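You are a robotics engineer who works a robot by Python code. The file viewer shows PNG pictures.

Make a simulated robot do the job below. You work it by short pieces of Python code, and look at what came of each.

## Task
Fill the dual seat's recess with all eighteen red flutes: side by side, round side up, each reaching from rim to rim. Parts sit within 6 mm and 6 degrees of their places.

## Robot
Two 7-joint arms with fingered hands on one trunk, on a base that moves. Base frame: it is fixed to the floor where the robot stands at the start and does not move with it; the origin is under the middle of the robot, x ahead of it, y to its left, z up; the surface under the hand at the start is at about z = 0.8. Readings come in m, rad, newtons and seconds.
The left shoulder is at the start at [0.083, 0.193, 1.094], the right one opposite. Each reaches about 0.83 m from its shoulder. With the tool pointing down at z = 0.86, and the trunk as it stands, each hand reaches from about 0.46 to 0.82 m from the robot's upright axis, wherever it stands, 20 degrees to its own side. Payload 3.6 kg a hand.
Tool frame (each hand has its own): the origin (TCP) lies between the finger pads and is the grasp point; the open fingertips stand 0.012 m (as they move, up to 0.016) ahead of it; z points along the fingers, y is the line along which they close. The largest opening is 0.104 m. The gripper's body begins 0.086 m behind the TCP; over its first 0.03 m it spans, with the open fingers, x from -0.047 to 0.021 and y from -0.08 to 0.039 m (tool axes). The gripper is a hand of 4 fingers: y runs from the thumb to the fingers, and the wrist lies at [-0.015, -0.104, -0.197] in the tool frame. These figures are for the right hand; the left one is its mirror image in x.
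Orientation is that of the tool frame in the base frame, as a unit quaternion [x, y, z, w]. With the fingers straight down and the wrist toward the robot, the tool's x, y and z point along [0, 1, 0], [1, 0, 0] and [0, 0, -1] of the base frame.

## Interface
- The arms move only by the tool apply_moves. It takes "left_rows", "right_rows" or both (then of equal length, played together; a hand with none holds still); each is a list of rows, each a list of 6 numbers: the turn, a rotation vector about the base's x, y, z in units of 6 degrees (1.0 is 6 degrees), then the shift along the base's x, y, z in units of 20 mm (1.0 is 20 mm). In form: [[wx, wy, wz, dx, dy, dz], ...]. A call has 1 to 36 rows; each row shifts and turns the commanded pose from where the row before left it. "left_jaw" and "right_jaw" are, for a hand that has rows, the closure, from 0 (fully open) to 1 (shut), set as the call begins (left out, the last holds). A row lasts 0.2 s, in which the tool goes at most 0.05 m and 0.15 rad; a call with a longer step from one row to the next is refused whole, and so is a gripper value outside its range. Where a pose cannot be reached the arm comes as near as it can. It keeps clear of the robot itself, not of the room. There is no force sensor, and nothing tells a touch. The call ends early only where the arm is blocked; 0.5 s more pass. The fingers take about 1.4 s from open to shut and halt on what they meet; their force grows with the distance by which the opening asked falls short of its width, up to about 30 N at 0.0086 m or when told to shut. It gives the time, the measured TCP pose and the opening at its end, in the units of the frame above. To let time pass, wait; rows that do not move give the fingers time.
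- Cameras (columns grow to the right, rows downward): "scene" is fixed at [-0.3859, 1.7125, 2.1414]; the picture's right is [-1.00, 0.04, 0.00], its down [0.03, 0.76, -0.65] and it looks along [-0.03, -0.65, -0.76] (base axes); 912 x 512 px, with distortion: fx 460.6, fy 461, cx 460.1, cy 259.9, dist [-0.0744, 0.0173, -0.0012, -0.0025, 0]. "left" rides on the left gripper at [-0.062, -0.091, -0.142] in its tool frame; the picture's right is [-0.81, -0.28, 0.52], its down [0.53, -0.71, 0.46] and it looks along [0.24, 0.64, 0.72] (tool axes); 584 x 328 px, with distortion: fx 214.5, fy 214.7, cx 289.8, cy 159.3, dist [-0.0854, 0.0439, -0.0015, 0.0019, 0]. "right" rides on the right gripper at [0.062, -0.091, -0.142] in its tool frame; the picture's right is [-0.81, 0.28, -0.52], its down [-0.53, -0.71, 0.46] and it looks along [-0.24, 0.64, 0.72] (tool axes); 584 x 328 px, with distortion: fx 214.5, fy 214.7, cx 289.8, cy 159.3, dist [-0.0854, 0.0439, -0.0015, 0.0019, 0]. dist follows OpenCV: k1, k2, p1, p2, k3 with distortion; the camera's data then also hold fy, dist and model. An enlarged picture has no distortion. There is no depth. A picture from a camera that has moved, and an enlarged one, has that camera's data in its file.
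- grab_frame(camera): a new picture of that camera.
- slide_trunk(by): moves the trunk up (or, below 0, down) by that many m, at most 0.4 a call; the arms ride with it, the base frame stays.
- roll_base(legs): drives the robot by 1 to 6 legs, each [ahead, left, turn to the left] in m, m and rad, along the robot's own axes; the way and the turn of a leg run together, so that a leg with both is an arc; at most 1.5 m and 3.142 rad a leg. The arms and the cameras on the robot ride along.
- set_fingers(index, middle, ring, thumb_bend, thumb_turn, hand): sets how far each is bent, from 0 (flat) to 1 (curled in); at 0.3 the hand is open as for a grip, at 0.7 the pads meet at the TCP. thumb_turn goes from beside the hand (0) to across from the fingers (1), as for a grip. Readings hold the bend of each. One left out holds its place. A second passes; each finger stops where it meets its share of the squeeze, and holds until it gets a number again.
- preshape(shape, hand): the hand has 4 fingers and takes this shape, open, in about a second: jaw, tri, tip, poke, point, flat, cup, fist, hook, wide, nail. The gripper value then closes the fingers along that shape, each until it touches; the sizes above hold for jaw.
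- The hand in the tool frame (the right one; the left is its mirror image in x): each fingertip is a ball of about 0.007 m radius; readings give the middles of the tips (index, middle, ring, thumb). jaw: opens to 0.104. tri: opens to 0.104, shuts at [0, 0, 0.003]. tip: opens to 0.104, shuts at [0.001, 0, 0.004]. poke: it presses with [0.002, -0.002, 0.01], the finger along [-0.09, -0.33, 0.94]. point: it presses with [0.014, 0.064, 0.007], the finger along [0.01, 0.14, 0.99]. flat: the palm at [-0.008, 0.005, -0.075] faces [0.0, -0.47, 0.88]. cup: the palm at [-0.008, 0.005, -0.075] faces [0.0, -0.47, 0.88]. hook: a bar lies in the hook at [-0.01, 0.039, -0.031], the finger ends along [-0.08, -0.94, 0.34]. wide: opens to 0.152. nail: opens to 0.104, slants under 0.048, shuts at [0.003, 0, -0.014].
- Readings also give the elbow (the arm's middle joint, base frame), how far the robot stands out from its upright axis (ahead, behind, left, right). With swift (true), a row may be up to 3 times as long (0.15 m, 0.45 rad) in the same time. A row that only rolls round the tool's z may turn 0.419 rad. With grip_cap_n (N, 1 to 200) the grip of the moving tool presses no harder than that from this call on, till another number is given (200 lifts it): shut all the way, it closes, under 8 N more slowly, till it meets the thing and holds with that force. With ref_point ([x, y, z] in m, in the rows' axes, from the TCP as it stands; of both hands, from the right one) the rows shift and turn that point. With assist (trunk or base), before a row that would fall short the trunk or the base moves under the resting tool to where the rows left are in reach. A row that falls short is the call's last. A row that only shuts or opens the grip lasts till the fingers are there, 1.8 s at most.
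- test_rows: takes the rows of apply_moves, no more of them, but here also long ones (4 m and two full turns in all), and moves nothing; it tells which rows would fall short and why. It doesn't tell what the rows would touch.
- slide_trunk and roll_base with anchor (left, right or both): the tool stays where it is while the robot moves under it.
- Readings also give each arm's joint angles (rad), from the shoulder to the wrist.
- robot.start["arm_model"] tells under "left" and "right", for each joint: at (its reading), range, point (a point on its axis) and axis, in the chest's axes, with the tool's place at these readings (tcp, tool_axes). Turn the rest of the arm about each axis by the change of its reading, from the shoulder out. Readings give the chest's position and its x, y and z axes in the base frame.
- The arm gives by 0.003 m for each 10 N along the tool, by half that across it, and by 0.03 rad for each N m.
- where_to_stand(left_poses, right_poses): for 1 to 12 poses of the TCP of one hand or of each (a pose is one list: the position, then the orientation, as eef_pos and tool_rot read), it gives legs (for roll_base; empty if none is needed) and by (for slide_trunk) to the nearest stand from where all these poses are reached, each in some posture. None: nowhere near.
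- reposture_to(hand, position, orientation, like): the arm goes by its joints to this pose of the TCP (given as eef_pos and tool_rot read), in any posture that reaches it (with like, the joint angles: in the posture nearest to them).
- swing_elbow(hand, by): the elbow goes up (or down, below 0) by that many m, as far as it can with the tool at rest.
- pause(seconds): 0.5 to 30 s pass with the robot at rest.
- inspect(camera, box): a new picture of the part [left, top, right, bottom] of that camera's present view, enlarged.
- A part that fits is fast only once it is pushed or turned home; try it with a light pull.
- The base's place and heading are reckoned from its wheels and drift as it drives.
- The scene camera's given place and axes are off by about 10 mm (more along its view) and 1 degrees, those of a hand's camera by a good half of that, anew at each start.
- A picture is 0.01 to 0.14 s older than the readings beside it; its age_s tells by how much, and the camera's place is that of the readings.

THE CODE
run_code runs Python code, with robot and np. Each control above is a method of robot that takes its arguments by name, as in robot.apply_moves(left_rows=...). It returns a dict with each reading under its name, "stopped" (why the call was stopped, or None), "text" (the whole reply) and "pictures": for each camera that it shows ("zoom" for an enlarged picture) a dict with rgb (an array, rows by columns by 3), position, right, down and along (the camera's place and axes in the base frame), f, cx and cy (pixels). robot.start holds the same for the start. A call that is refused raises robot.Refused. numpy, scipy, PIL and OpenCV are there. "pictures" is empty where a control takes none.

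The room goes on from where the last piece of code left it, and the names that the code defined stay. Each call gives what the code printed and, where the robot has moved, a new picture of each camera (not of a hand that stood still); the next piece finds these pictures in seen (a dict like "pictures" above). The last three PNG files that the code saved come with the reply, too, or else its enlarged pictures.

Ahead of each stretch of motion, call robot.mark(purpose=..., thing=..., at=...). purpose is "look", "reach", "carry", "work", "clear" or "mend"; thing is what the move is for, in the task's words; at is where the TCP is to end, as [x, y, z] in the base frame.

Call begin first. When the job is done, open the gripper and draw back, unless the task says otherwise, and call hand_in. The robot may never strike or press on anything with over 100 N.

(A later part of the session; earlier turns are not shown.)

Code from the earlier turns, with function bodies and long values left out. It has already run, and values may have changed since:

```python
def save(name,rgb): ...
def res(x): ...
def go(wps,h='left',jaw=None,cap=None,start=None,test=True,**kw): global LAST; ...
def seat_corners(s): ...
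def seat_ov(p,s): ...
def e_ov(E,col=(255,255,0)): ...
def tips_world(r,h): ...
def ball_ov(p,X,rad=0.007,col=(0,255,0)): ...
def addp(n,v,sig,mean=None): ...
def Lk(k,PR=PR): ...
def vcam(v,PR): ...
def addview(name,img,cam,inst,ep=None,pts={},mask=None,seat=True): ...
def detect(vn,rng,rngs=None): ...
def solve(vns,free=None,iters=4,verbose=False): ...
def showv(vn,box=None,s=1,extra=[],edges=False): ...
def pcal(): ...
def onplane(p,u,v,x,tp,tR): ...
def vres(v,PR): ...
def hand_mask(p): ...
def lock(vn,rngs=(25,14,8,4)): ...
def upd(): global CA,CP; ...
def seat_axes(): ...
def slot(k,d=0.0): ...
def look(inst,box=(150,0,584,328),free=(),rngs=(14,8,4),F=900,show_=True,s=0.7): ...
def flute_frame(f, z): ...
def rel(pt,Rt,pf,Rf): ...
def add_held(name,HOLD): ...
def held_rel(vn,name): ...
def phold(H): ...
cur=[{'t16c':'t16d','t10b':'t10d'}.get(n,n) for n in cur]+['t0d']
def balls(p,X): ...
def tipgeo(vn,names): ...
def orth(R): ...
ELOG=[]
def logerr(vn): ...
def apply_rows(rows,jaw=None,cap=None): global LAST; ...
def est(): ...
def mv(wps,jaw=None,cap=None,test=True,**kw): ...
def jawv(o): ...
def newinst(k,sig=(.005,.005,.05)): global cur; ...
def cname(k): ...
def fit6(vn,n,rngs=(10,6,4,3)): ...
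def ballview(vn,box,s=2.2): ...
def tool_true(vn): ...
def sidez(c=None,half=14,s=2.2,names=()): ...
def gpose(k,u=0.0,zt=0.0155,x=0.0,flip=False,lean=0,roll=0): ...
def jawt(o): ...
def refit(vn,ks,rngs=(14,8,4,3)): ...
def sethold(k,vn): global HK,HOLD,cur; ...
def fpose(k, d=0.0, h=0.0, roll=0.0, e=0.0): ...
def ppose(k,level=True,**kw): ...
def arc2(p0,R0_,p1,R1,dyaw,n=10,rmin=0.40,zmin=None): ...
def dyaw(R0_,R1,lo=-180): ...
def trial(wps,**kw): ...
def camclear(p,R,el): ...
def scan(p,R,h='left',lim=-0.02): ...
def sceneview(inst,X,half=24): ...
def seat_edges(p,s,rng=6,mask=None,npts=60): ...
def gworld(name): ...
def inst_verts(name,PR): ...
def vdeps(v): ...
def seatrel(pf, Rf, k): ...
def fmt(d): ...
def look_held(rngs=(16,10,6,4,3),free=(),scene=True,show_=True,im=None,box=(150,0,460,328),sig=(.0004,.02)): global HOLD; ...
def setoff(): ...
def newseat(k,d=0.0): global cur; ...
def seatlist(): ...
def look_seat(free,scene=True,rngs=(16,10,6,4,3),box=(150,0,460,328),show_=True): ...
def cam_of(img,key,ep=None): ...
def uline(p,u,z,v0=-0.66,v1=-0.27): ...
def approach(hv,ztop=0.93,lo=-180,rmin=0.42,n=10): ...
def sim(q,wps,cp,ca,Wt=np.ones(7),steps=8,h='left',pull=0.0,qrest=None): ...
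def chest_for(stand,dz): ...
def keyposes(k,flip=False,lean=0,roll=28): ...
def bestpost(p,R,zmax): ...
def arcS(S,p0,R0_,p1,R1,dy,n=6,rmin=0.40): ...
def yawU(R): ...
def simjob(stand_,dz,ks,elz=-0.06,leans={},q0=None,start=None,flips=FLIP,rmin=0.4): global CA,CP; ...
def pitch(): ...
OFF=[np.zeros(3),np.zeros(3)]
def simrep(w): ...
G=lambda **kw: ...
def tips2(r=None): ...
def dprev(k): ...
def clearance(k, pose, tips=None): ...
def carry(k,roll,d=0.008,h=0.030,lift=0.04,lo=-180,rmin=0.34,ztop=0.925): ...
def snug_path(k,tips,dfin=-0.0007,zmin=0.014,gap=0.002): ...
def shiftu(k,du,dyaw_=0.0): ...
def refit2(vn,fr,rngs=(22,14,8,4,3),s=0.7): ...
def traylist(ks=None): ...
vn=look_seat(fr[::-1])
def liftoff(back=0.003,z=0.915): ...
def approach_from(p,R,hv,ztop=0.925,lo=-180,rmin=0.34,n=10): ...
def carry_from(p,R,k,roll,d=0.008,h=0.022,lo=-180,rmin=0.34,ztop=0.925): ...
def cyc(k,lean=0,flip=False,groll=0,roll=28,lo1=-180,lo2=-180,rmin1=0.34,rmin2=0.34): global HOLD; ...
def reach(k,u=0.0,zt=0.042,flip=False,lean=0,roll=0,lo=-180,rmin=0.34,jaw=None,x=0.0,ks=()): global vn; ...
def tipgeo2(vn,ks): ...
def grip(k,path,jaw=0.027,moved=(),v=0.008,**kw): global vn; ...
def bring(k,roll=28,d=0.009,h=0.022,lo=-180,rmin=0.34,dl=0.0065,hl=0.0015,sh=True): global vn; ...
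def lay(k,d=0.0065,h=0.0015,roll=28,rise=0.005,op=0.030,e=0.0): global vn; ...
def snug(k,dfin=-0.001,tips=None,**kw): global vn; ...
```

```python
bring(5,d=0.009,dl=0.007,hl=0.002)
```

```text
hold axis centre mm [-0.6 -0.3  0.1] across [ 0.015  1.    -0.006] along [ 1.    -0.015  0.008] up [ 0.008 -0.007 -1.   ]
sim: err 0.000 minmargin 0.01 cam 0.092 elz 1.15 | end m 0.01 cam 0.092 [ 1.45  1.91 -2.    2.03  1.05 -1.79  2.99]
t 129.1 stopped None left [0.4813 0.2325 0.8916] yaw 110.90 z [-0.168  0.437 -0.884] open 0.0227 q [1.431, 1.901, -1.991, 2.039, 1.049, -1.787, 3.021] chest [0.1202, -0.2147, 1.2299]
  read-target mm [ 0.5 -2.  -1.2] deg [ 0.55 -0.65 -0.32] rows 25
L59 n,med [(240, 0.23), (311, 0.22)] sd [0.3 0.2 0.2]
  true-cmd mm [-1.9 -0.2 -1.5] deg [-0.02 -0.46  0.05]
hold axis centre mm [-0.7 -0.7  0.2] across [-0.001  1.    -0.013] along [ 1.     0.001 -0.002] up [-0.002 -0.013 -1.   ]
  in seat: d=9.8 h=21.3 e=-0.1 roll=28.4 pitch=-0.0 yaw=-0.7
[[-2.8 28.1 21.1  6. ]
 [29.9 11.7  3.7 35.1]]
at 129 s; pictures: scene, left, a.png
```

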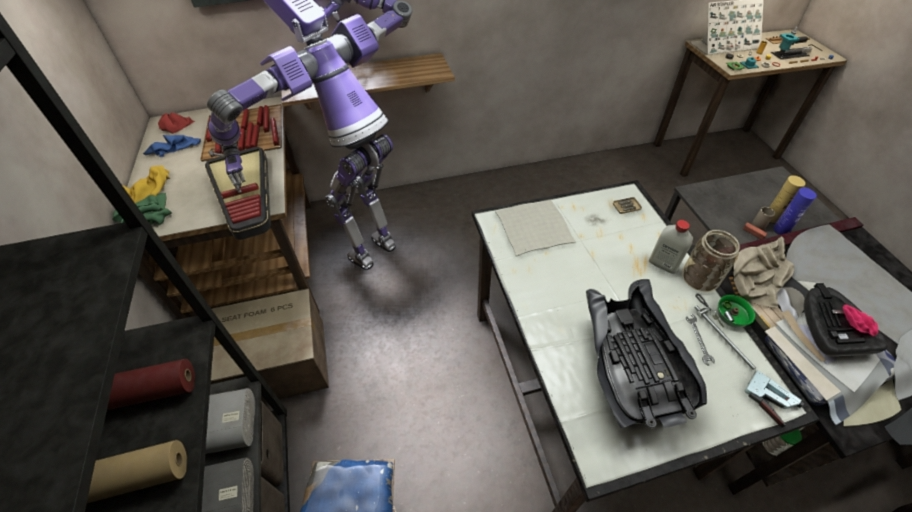

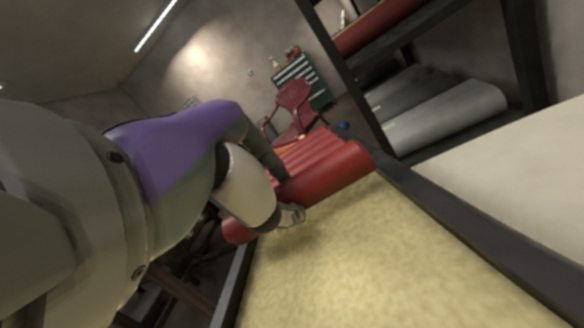

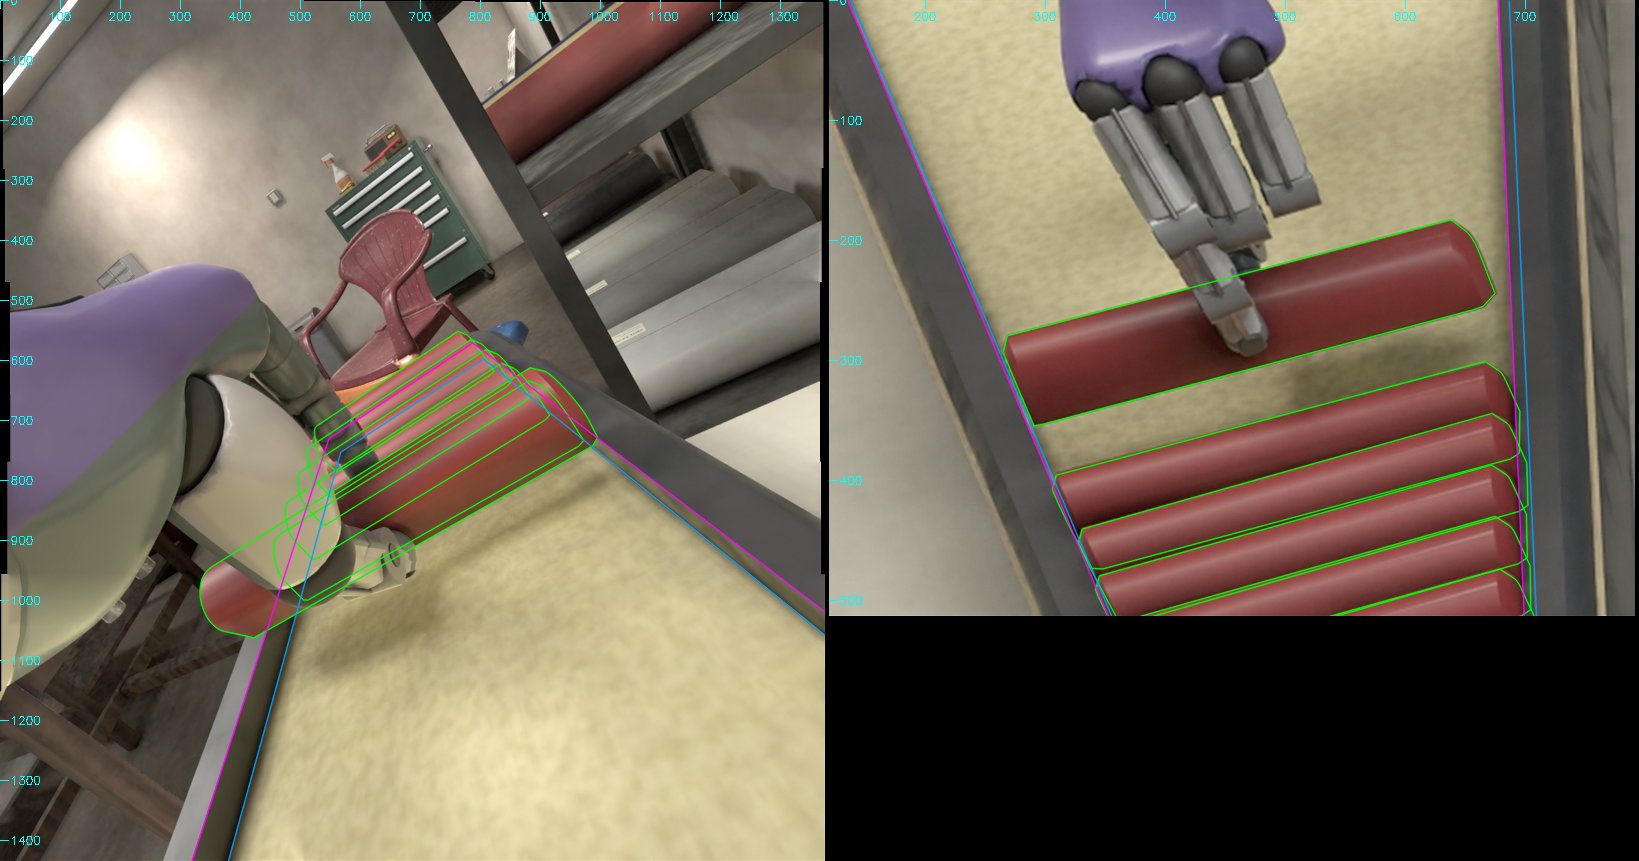

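```python
lay(5,d=0.007,h=0.002,rise=0.006)
```

```text
t 130.2 stopped None left [0.48   0.236  0.8737] yaw 111.28 z [-0.171  0.426 -0.888] open 0.0227 q [1.58, 1.88, -2.15, 1.984, 1.021, -1.773, 3.011] chest [0.1199, -0.2147, 1.2304]
  read-target mm [ 0.1 -0.6  0.6] deg [-0.06  0.4  -0.33] rows 4
t 131.1 stopped None left [0.4815 0.2365 0.878 ] yaw 111.28 z [-0.171  0.426 -0.888] open 0.0277 q [1.576, 1.895, -2.131, 1.997, 1.019, -1.785, 3.002] chest [0.12, -0.2147, 1.2304]
  read-target mm [ 1.6 -0.1 -1.1] deg [-0.06  0.4  -0.33] rows 2
L61 n,med [(254, 0.23), (289, 0.19)]
  true-cmd mm [-1.   0.1 -1.3] deg [-0.13 -0.03 -0.18]
0:(d-0.8 e-0.4 y-0.7) 1:(d-1.2 e0.3 y-0.1) 2:(d-1.8 e0.7 y0.1) 3:(d-2.3 e-0.1 y0.3) 4:(d0.7 e1.5 y-1.0) 5:(d8.3 e0.5 y-2.4)
[[-6.8, 35.5, 28.5, 7.4], [35.4, 15.0, 7.0, 40.4]]
at 131 s; pictures: scene, left, a.png
```

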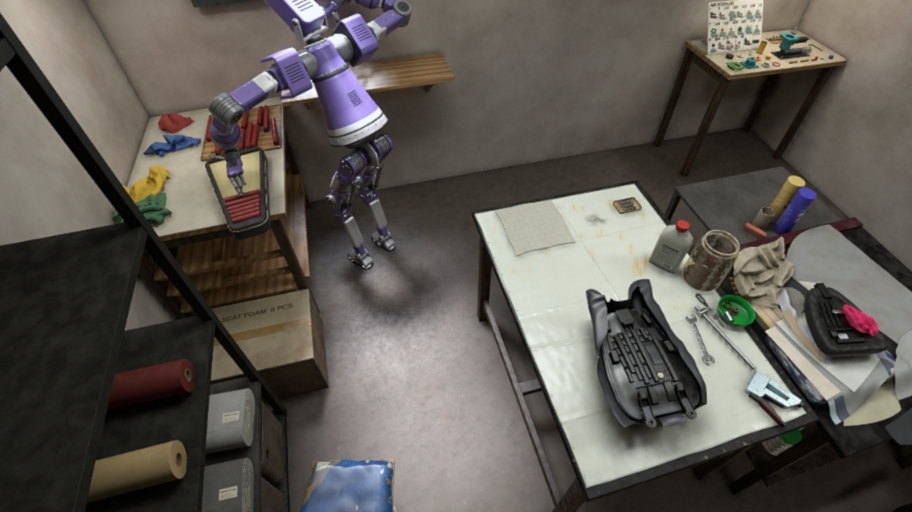

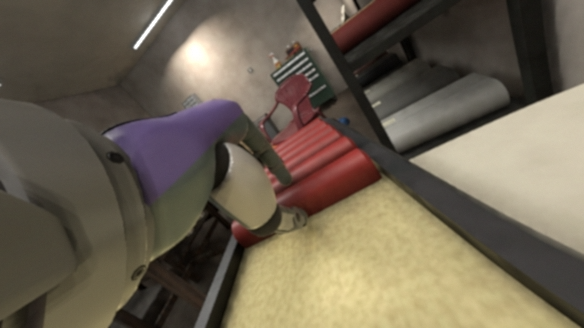

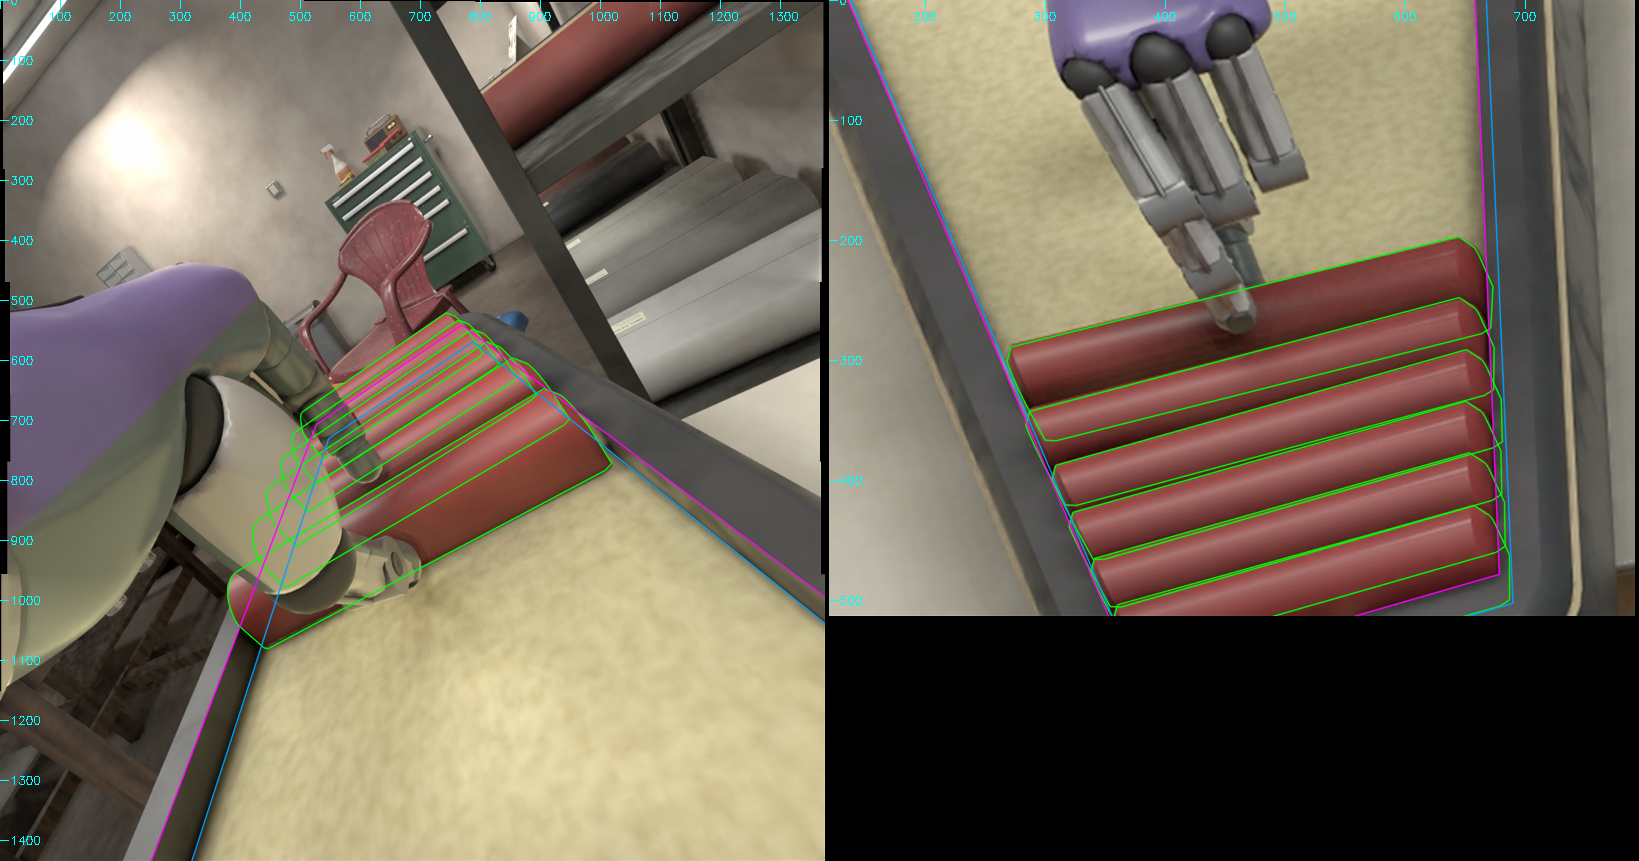

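```python
snug(5,dfin=-0.0015)
```

```text
snug shift 16.5 dz 2.0 [[-23.3, 37.5, 30.5, 2.0], [18.9, 17.0, 9.0, 23.8]]
t 132.5 stopped None left [0.474  0.2514 0.8833] yaw 111.16 z [-0.171  0.427 -0.888] open 0.0319 q [1.553, 1.937, -2.129, 1.998, 0.991, -1.756, 2.976] chest [0.12, -0.2147, 1.2304]
  read-target mm [-0.6 -0.9  2. ] deg [ 0.04 -0.01 -0.22] rows 5
L63 n,med [(279, 0.28), (274, 0.18)]
  true-cmd mm [-2.   0.1 -0.4] deg [-0.05 -0.12 -0.17]
0:(d-0.8 e-0.4 y-0.7) 1:(d-1.2 e0.3 y-0.1) 2:(d-1.8 e0.7 y0.1) 3:(d-2.3 e0.0 y0.1) 4:(d0.5 e1.5 y-1.1) 5:(d-1.1 e0.4 y-1.2)
[[-23.1, 37.5, 30.5, 2.0], [18.9, 17.6, 9.6, 24.0]]
at 133 s; pictures: scene, left, a.png
```

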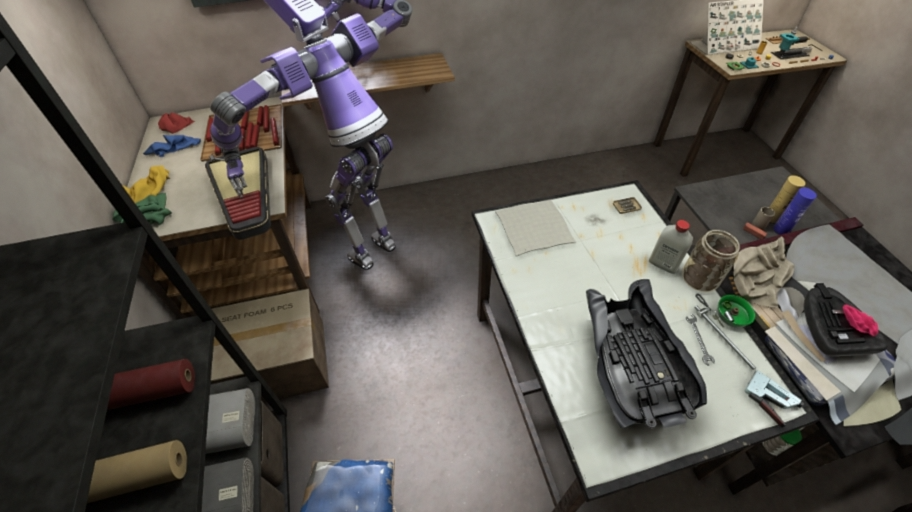

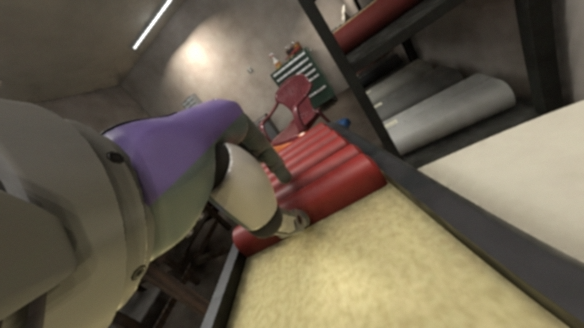

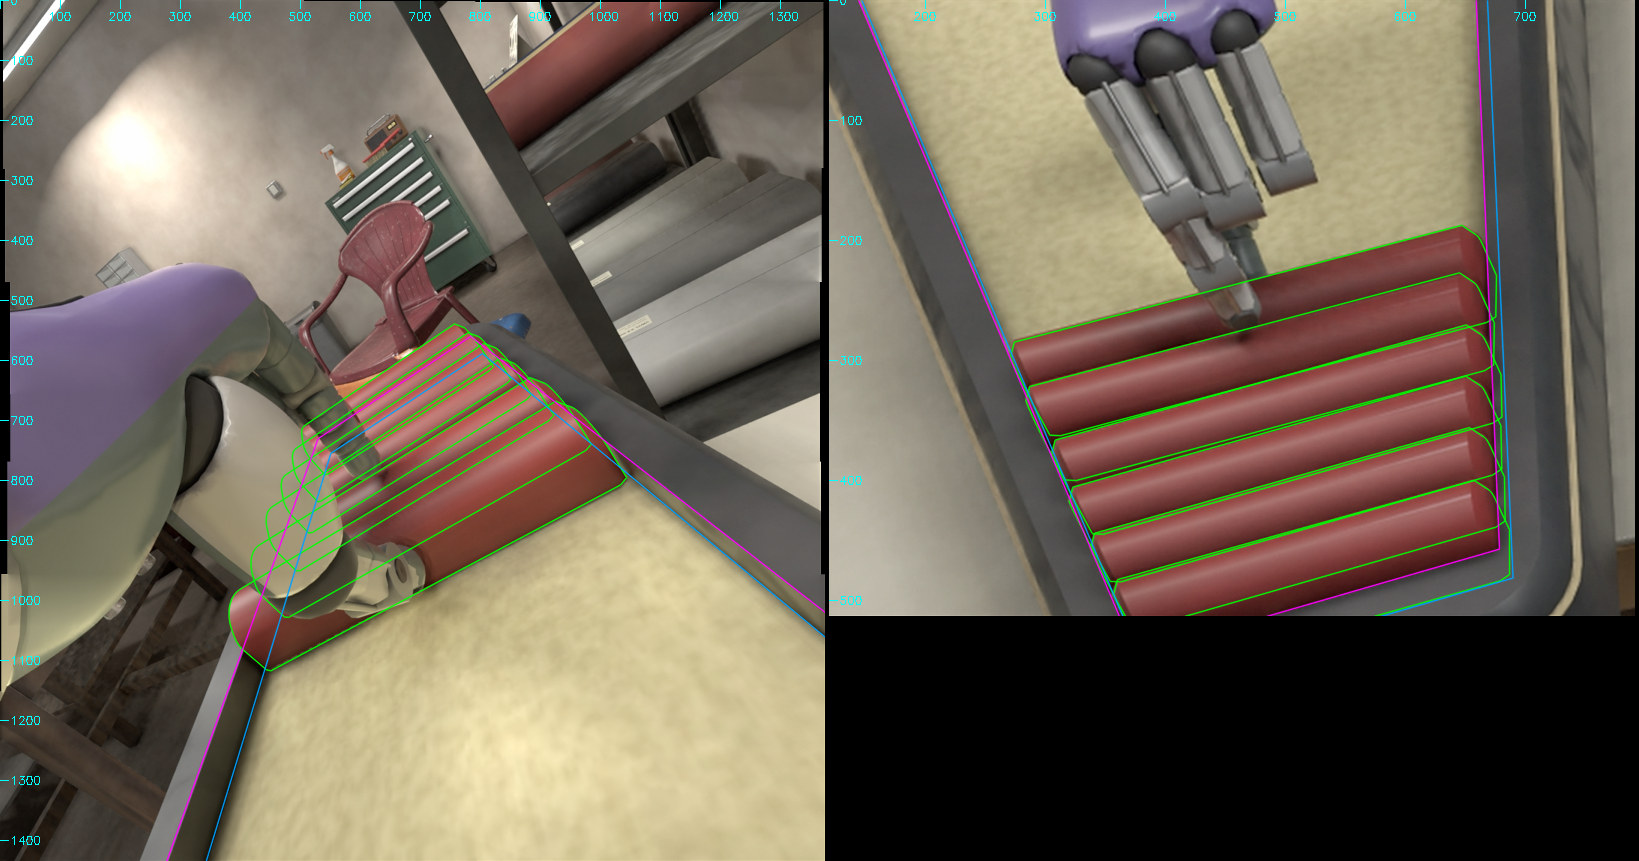

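```python
def offT(): OFF[0]=np.array([-0.0017,0.0008,-0.0004]); OFF[1]=np.radians([0,-0.1,0])
def reach_direct(k,u=0.0,zt=0.016,op=0.038,flip=False,lean=0,roll=0,lo=-180,rmin=0.34,ks=(),off=offT):
    global vn
    off(); lf=liftoff(); hv=gpose(k,u=u,zt=0.045,flip=flip,lean=lean,roll=roll); g=gpose(k,u=u,zt=zt,flip=flip,lean=lean,roll=roll)
    w=lf+approach_from(*lf[-1],hv,lo=lo,rmin=rmin)+[g]; simrep(w)
    robot.mark(purpose='reach',thing='red flute %d of 18'%(k+1),at=g[0].round(3).tolist())
    mv(w,v=[0.008,0.025]+[0.045]*10+[0.025,0.014],round_=0.6,jaw=None if op is None else jawv(op))
    vn=look(cur,box=(150,0,460,328),free=[newinst(a,(.002,.002,.02)) for a in ks]); logerr(vn); setoff()
    tipgeo2(vn,ks or [k]); print(tips2().round(4).tolist())
k=6
reach_direct(6,ks=(6,))
```

```text
sim: err 0.000 minmargin 0.03 cam 0.092 elz 1.13 | end m 0.75 cam 0.092 [ 1.64  0.56 -1.66  1.15  0.73 -1.25  1.75]
t 138.2 stopped None left [ 0.7397 -0.4211  0.8256] yaw 8.03 z [ 0.001  0.002 -1.   ] open 0.0383 q [1.644, 0.564, -1.649, 1.157, 0.724, -1.269, 1.745] chest [0.1205, -0.2146, 1.227]
  read-target mm [ 0.4 -2.4 -0.2] deg [ 0.09 -0.08  0.02] rows 26
L65 n 400 med 0.32 true-read mm [-0.1  1.2  0.4] deg [ 0.42 -0.16 -0.04] sd [0.2 0.1 0.1]
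  true-cmd mm [-1.4 -0.3 -0.2] deg [ 0.42 -0.21  0.03]
   t6_157 index/thumb (across,along,up) [[26.8, -0.4, -1.1], [-26.8, -0.0, 0.1]]
[[0.0001, 0.0254, 0.0042], [0.0005, -0.0281, 0.0027]]
at 138 s; pictures: scene, left, a.png
```

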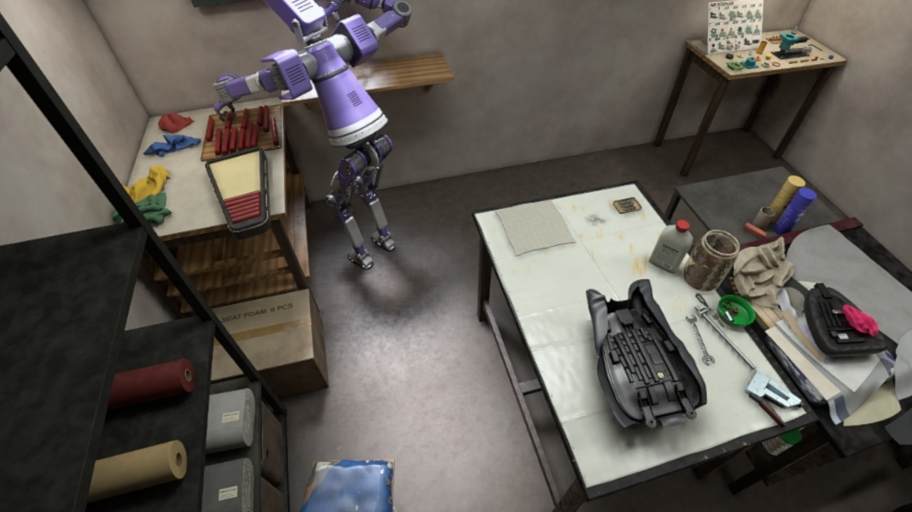

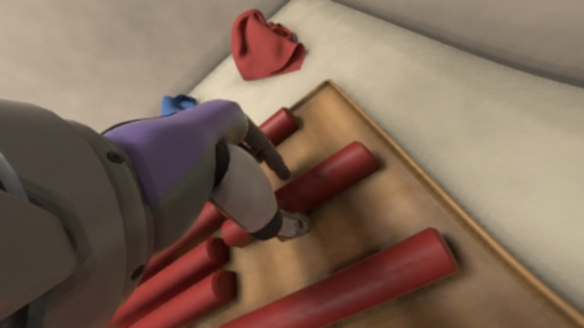

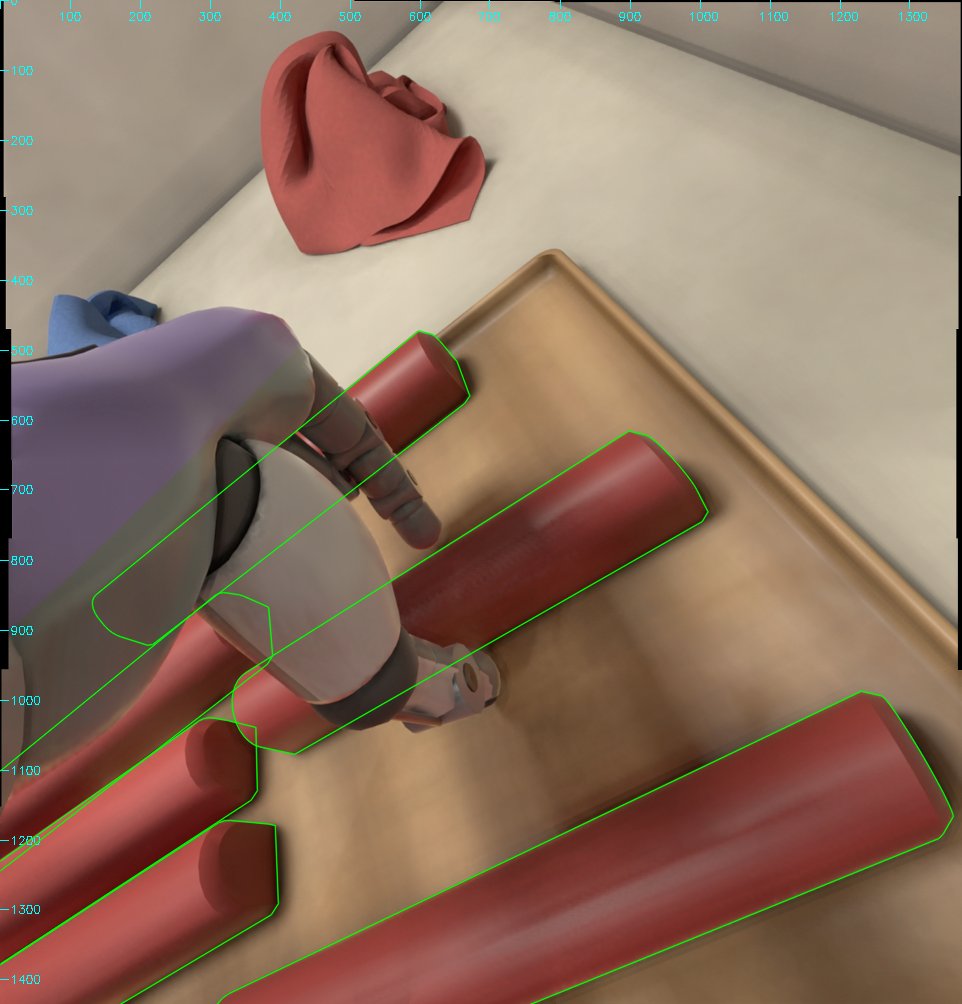

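```python
def pinch(k,moved=()):
    global vn
    apply_rows([[0]*6],jaw=1.0,cap=6); print(tips2().round(4).tolist())
    fr=[shiftu(a,du/1000,dy) for a,du,dy in moved]+[newinst(k)]
    vn=look(cur,box=(150,0,460,328),free=fr,rngs=(22,14,8,4)); logerr(vn); setoff()
    tipgeo2(vn,[m[0] for m in moved]+[k]); traylist([m[0] for m in moved]+[k])
    T=tips2(); assert 0.033<T[0,1]-T[1,1]<0.039, 'odd grip'
pinch(6)
save('b.png',showv(vn,s=0.5))
bring(6,d=0.008,dl=0.006)
```

```text
t 139.7 stopped None left [ 0.7397 -0.4209  0.8256] yaw 8.03 z [ 0.001  0.002 -1.   ] open 0.0217 q [1.644, 0.564, -1.649, 1.157, 0.724, -1.269, 1.747] chest [0.1205, -0.2146, 1.227]
[[0.0, 0.0177, 0.0041], [-0.0002, -0.0171, 0.0032]]
L66 n 400 med 0.32 true-read mm [-0.1  1.2  0.3] deg [ 0.36 -0.18 -0.02] sd [0.3 0.1 0.1]
  true-cmd mm [-1.4 -0.2 -0.3] deg [ 0.36 -0.23  0.04]
   t6_159 index/thumb (across,along,up) [[18.1, -0.4, -1.2], [-16.7, -1.0, -0.5]]
6:(0.6386,-0.5606,7.4)
hold axis centre mm [ 0.6 -0.4  3.4] across [-0.011  1.     0.005] along [1.    0.011 0.007] up [ 0.007  0.005 -1.   ]
sim: err 0.000 minmargin 0.01 cam 0.092 elz 1.17 | end m 0.01 cam 0.092 [ 1.73  1.9  -2.14  2.03  1.05 -1.95  2.99]
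t 145.0 stopped None left [0.489  0.2082 0.8957] yaw 112.13 z [-0.176  0.438 -0.882] open 0.0218 q [1.717, 1.892, -2.145, 2.039, 1.047, -1.943, 3.012] chest [0.1206, -0.2145, 1.2296]
  read-target mm [-2.7 -2.2 -0. ] deg [-0.08 -0.17 -0.44] rows 24
L67 n,med [(259, 0.24), (310, 0.21)] sd [0.3 0.2 0.2]
  true-cmd mm [-3.8 -0.6  0.2] deg [-0.05  0.08 -0.01]
hold axis centre mm [ 0.3 -0.2  4. ] across [ 0.005  1.    -0.005] along [ 1.    -0.005  0.005] up [ 0.005 -0.005 -1.   ]
  in seat: d=6.9 h=22.0 e=-1.8 roll=28.3 pitch=0.5 yaw=0.7
[[-1.1 29.5 22.5  9.8]
 [30.2 14.1  6.1 36.9]]
at 145 s; pictures: scene, left, b.png, a.png
```

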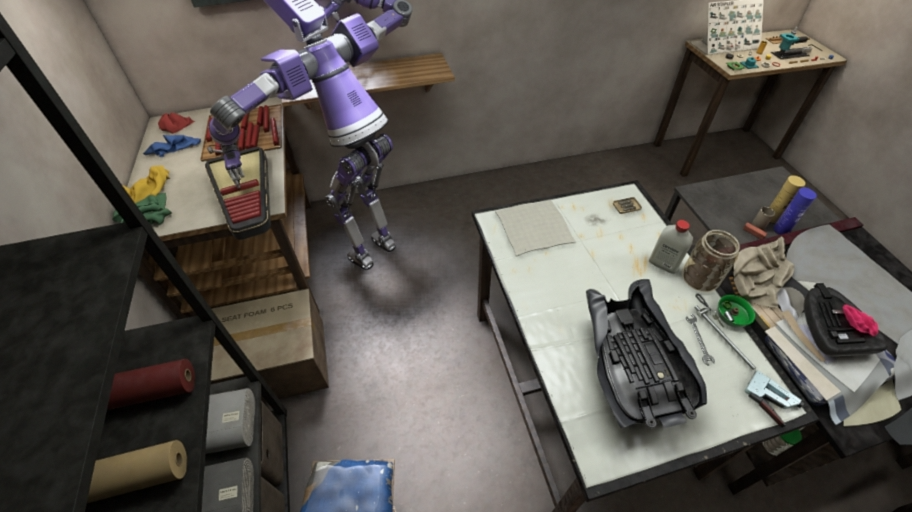

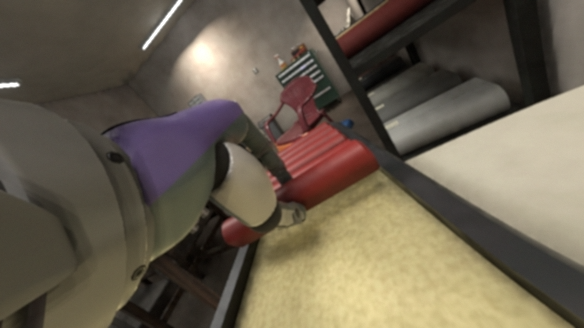

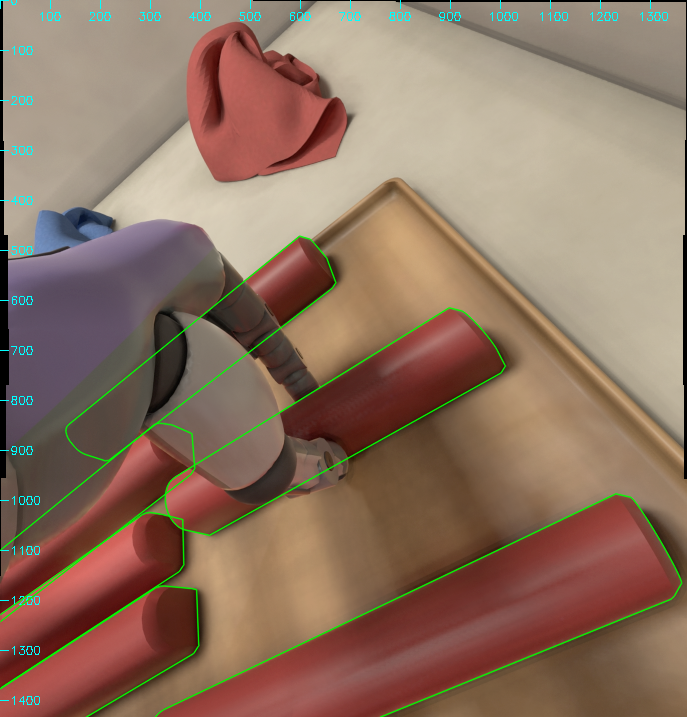

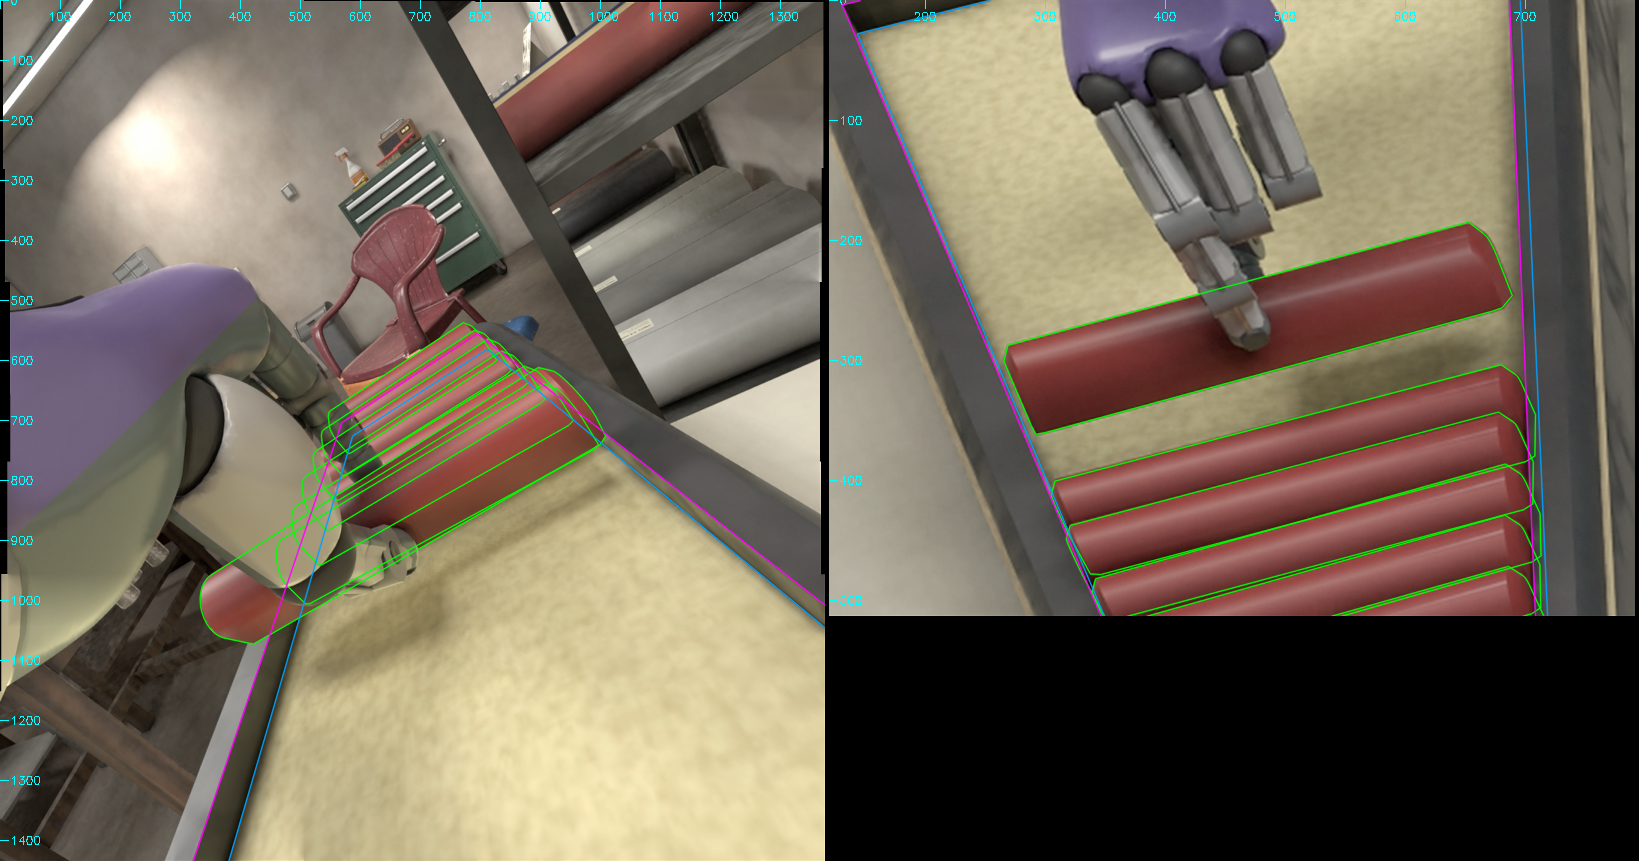

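```python
for E in ELOG: print(E['vn'],(E['p']).round(3),(E['e']*1e3).round(1),np.degrees(E['w']).round(2),'read',(E['er']*1e3).round(1),'q7 %.2f'%E['q'][6])
```

```text
L10 [ 0.507 -0.242  0.86 ] [ 1.  -2.5  1.2] [ 0.17 -0.35  0.09] read [-0.2 -2.1  0.4] q7 2.30
L11 [ 0.507 -0.237  0.824] [ 0.1 -2.6  0.8] [ 0.17 -0.33 -0.09] read [-0.8 -2.8  0.6] q7 2.37
L12 [ 0.508 -0.236  0.884] [ 0.4 -1.8  0.9] [ 0.16 -0.34 -0.06] read [ 1.1 -3.4  1.1] q7 2.30
L16 [0.431 0.362 0.895] [ 0.1  0.8 -0.5] [-0.21 -0.11  0.15] read [-1.  -1.  -2.1] q7 -1.77
L18 [0.429 0.365 0.874] [ 0.7 -0.3  0.3] [-0.15 -0.28  0.13] read [ 0.7 -2.2 -0.2] q7 -1.79
L20 [0.426 0.369 0.924] [-0.2 -0.2  1.5] [-0.1  -0.31  0.02] read [-1.1 -1.4  0.9] q7 -1.80
L22 [ 0.499 -0.477  0.859] [-2.2  1.8 -0.3] [ 0.27 -0.19 -0.04] read [-4.5  0.7  0.8] q7 2.22
L23 [ 0.502 -0.478  0.824] [-1.5  2.2 -0.6] [-0.05 -0.35 -0.15] read [-1.1  1.3  0.3] q7 2.21
L24 [ 0.506 -0.479  0.881] [-0.4  0.7  1.2] [ 0.02 -0.23 -0.07] read [ 1.2 -0.3  1.2] q7 2.20
L26 [0.442 0.333 0.9  ] [-2.1  0.9 -0.4] [-0.17  0.03  0.16] read [-4.3  1.  -0.4] q7 -1.61
L28 [0.445 0.333 0.879] [ 0.6  0.8 -0.9] [-0.11 -0.17  0.08] read [-1.8  1.  -1.2] q7 -1.63
L30 [0.442 0.338 0.922] [ 1.4 -0.6 -0.7] [ 0.2  -0.2   0.06] read [-1.2 -1.2 -0.8] q7 -1.65
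L32 [ 0.626 -0.454  0.853] [-0.7  0.4  0.6] [ 0.11 -0.1  -0.04] read [-0.  -0.8  0.4] q7 1.78
L33 [ 0.628 -0.454  0.837] [-1.1  1.5  0.5] [ 0.12 -0.23 -0.21] read [-0.4  1.   0.4] q7 1.79
L33 [ 0.628 -0.454  0.836] [-1.1  1.8  0.2] [ 0.01 -0.36 -0.3 ] read [-0.4  1.   0.4] q7 1.79
L34 [ 0.627 -0.455  0.824] [-2.1  1.9 -1. ] [ 0.08 -0.16  0.04] read [-1.8  0.3 -1.9] q7 1.80
L35 [0.454 0.305 0.894] [-1.3  0.3 -1.2] [-0.5   0.04 -0.05] read [-3.   0.2 -0.9] q7 -1.58
L37 [0.454 0.308 0.878] [-0.5 -0.1 -1.6] [-0.23 -0.15  0.21] read [-3.1  0.9 -2.1] q7 -1.61
L39 [0.447 0.326 0.881] [ 0.2  0.6 -1.4] [-0.22 -0.25  0.28] read [-2.9  1.  -1.5] q7 -1.68
L41 [ 0.775 -0.181  0.852] [-1.7  1.5 -1.2] [ 0.02 -0.   -0.1 ] read [-2.6  0.9 -1. ] q7 1.50
L42 [ 0.774 -0.184  0.828] [-1.3  0.7  0.7] [-0.28 -0.28 -0.11] read [-2.2  0.1 -0.3] q7 1.54
L43 [0.463 0.284 0.898] [-1.1  2.4  0.7] [-0.61 -0.06  0.23] read [-0.2 -0.5  0.1] q7 3.00
L45 [0.461 0.284 0.881] [-1.7 -0.5  0.1] [-0.35  0.01  0.07] read [-3.1 -1.5 -0.7] q7 3.00
L47 [0.453 0.302 0.881] [-3.   1.4  0. ] [-0.42 -0.07 -0.01] read [-3.   0.5 -0.8] q7 2.98
L49 [ 0.704 -0.419  0.853] [-3.8  1.6 -0.6] [ 0.16 -0.51  0.05] read [-3.9  1.6 -0.3] q7 1.75
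L50 [ 0.701 -0.421  0.825] [-1.7  0.8 -1. ] [-0.3  -0.41  0.18] read [-3.2 -0.7 -0.9] q7 1.76
L51 [0.471 0.262 0.894] [-3.4  2.8 -1.8] [-0.27 -0.35  0.31] read [-3.9  0.6 -1.5] q7 2.99
L53 [0.473 0.261 0.881] [-1.6  0.8  0.7] [-0.32 -0.29  0.29] read [-2.9  0.2  0. ] q7 3.00
L55 [0.465 0.275 0.881] [-2.3  0.6  0.2] [-0.29 -0.22  0.31] read [-2.7  0.2 -0.3] q7 2.99
L57 [ 0.79  -0.425  0.853] [-2.2  0.1  1.6] [ 0.12 -0.11 -0.01] read [-2.1 -0.   2.1] q7 1.55
L58 [ 0.787 -0.425  0.823] [-2.   0.4 -1.1] [0.5  0.36 0.01] read [-1.3  0.8 -1.1] q7 1.55
L59 [0.481 0.234 0.892] [-1.9 -0.2 -1.5] [-0.02 -0.46  0.05] read [-1.5 -1.6 -2.3] q7 3.02
L61 [0.481 0.237 0.879] [-1.   0.1 -1.3] [-0.13 -0.03 -0.18] read [-0.2 -0.3 -2.5] q7 3.00
L63 [0.474 0.252 0.882] [-2.   0.1 -0.4] [-0.05 -0.12 -0.17] read [-1.6 -0.8  0.7] q7 2.98
L65 [ 0.74  -0.42   0.826] [-1.4 -0.3 -0.2] [ 0.42 -0.21  0.03] read [-1.3 -1.6 -0.6] q7 1.75
L66 [ 0.74  -0.42   0.826] [-1.4 -0.2 -0.3] [ 0.36 -0.23  0.04] read [-1.3 -1.4 -0.6] q7 1.75
L67 [0.489 0.21  0.896] [-3.8 -0.6  0.2] [-0.05  0.08 -0.01] read [-4.1 -2.4 -0.3] q7 3.01
at 145 s; pictures: none, as the robot has not moved
```

```python
def blend(typ,w=0.3): OFF[0]=w*OFF[0]+(1-w)*np.array(typ)/1000
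blend([-1.6,0.2,-0.2])
lay(6,d=0.0065,h=0.0015,rise=0.004)
```

```text
t 146.0 stopped None left [0.4909 0.211  0.8762] yaw 111.81 z [-0.174  0.429 -0.886] open 0.0218 q [1.773, 1.868, -2.238, 2.0, 1.028, -1.892, 3.016] chest [0.1213, -0.215, 1.2264]
  read-target mm [-0.2 -0.3  0.5] deg [-0.02 -0.3   0.2 ] rows 4
t 146.9 stopped None left [0.4921 0.2115 0.8788] yaw 111.84 z [-0.172  0.43  -0.887] open 0.0278 q [1.772, 1.876, -2.222, 2.005, 1.026, -1.902, 3.005] chest [0.1212, -0.215, 1.2264]
  read-target mm [ 1.   0.2 -0.9] deg [ 0.   -0.41  0.17] rows 2
L69 n,med [(274, 0.25), (310, 0.2)]
  true-cmd mm [-1.8  0.4 -0.4] deg [-0.09 -0.18  0.23]
0:(d-0.8 e-0.4 y-0.7) 1:(d-1.2 e0.3 y-0.1) 2:(d-1.8 e0.7 y0.1) 3:(d-2.3 e0.0 y0.1) 4:(d0.5 e1.5 y-1.1) 5:(d-1.1 e0.4 y-1.2) 6:(d8.8 e1.5 y-0.5)
[[-5.3, 35.8, 28.8, 9.9], [36.8, 15.0, 7.0, 43.6]]
at 147 s; pictures: scene, left, a.png
```

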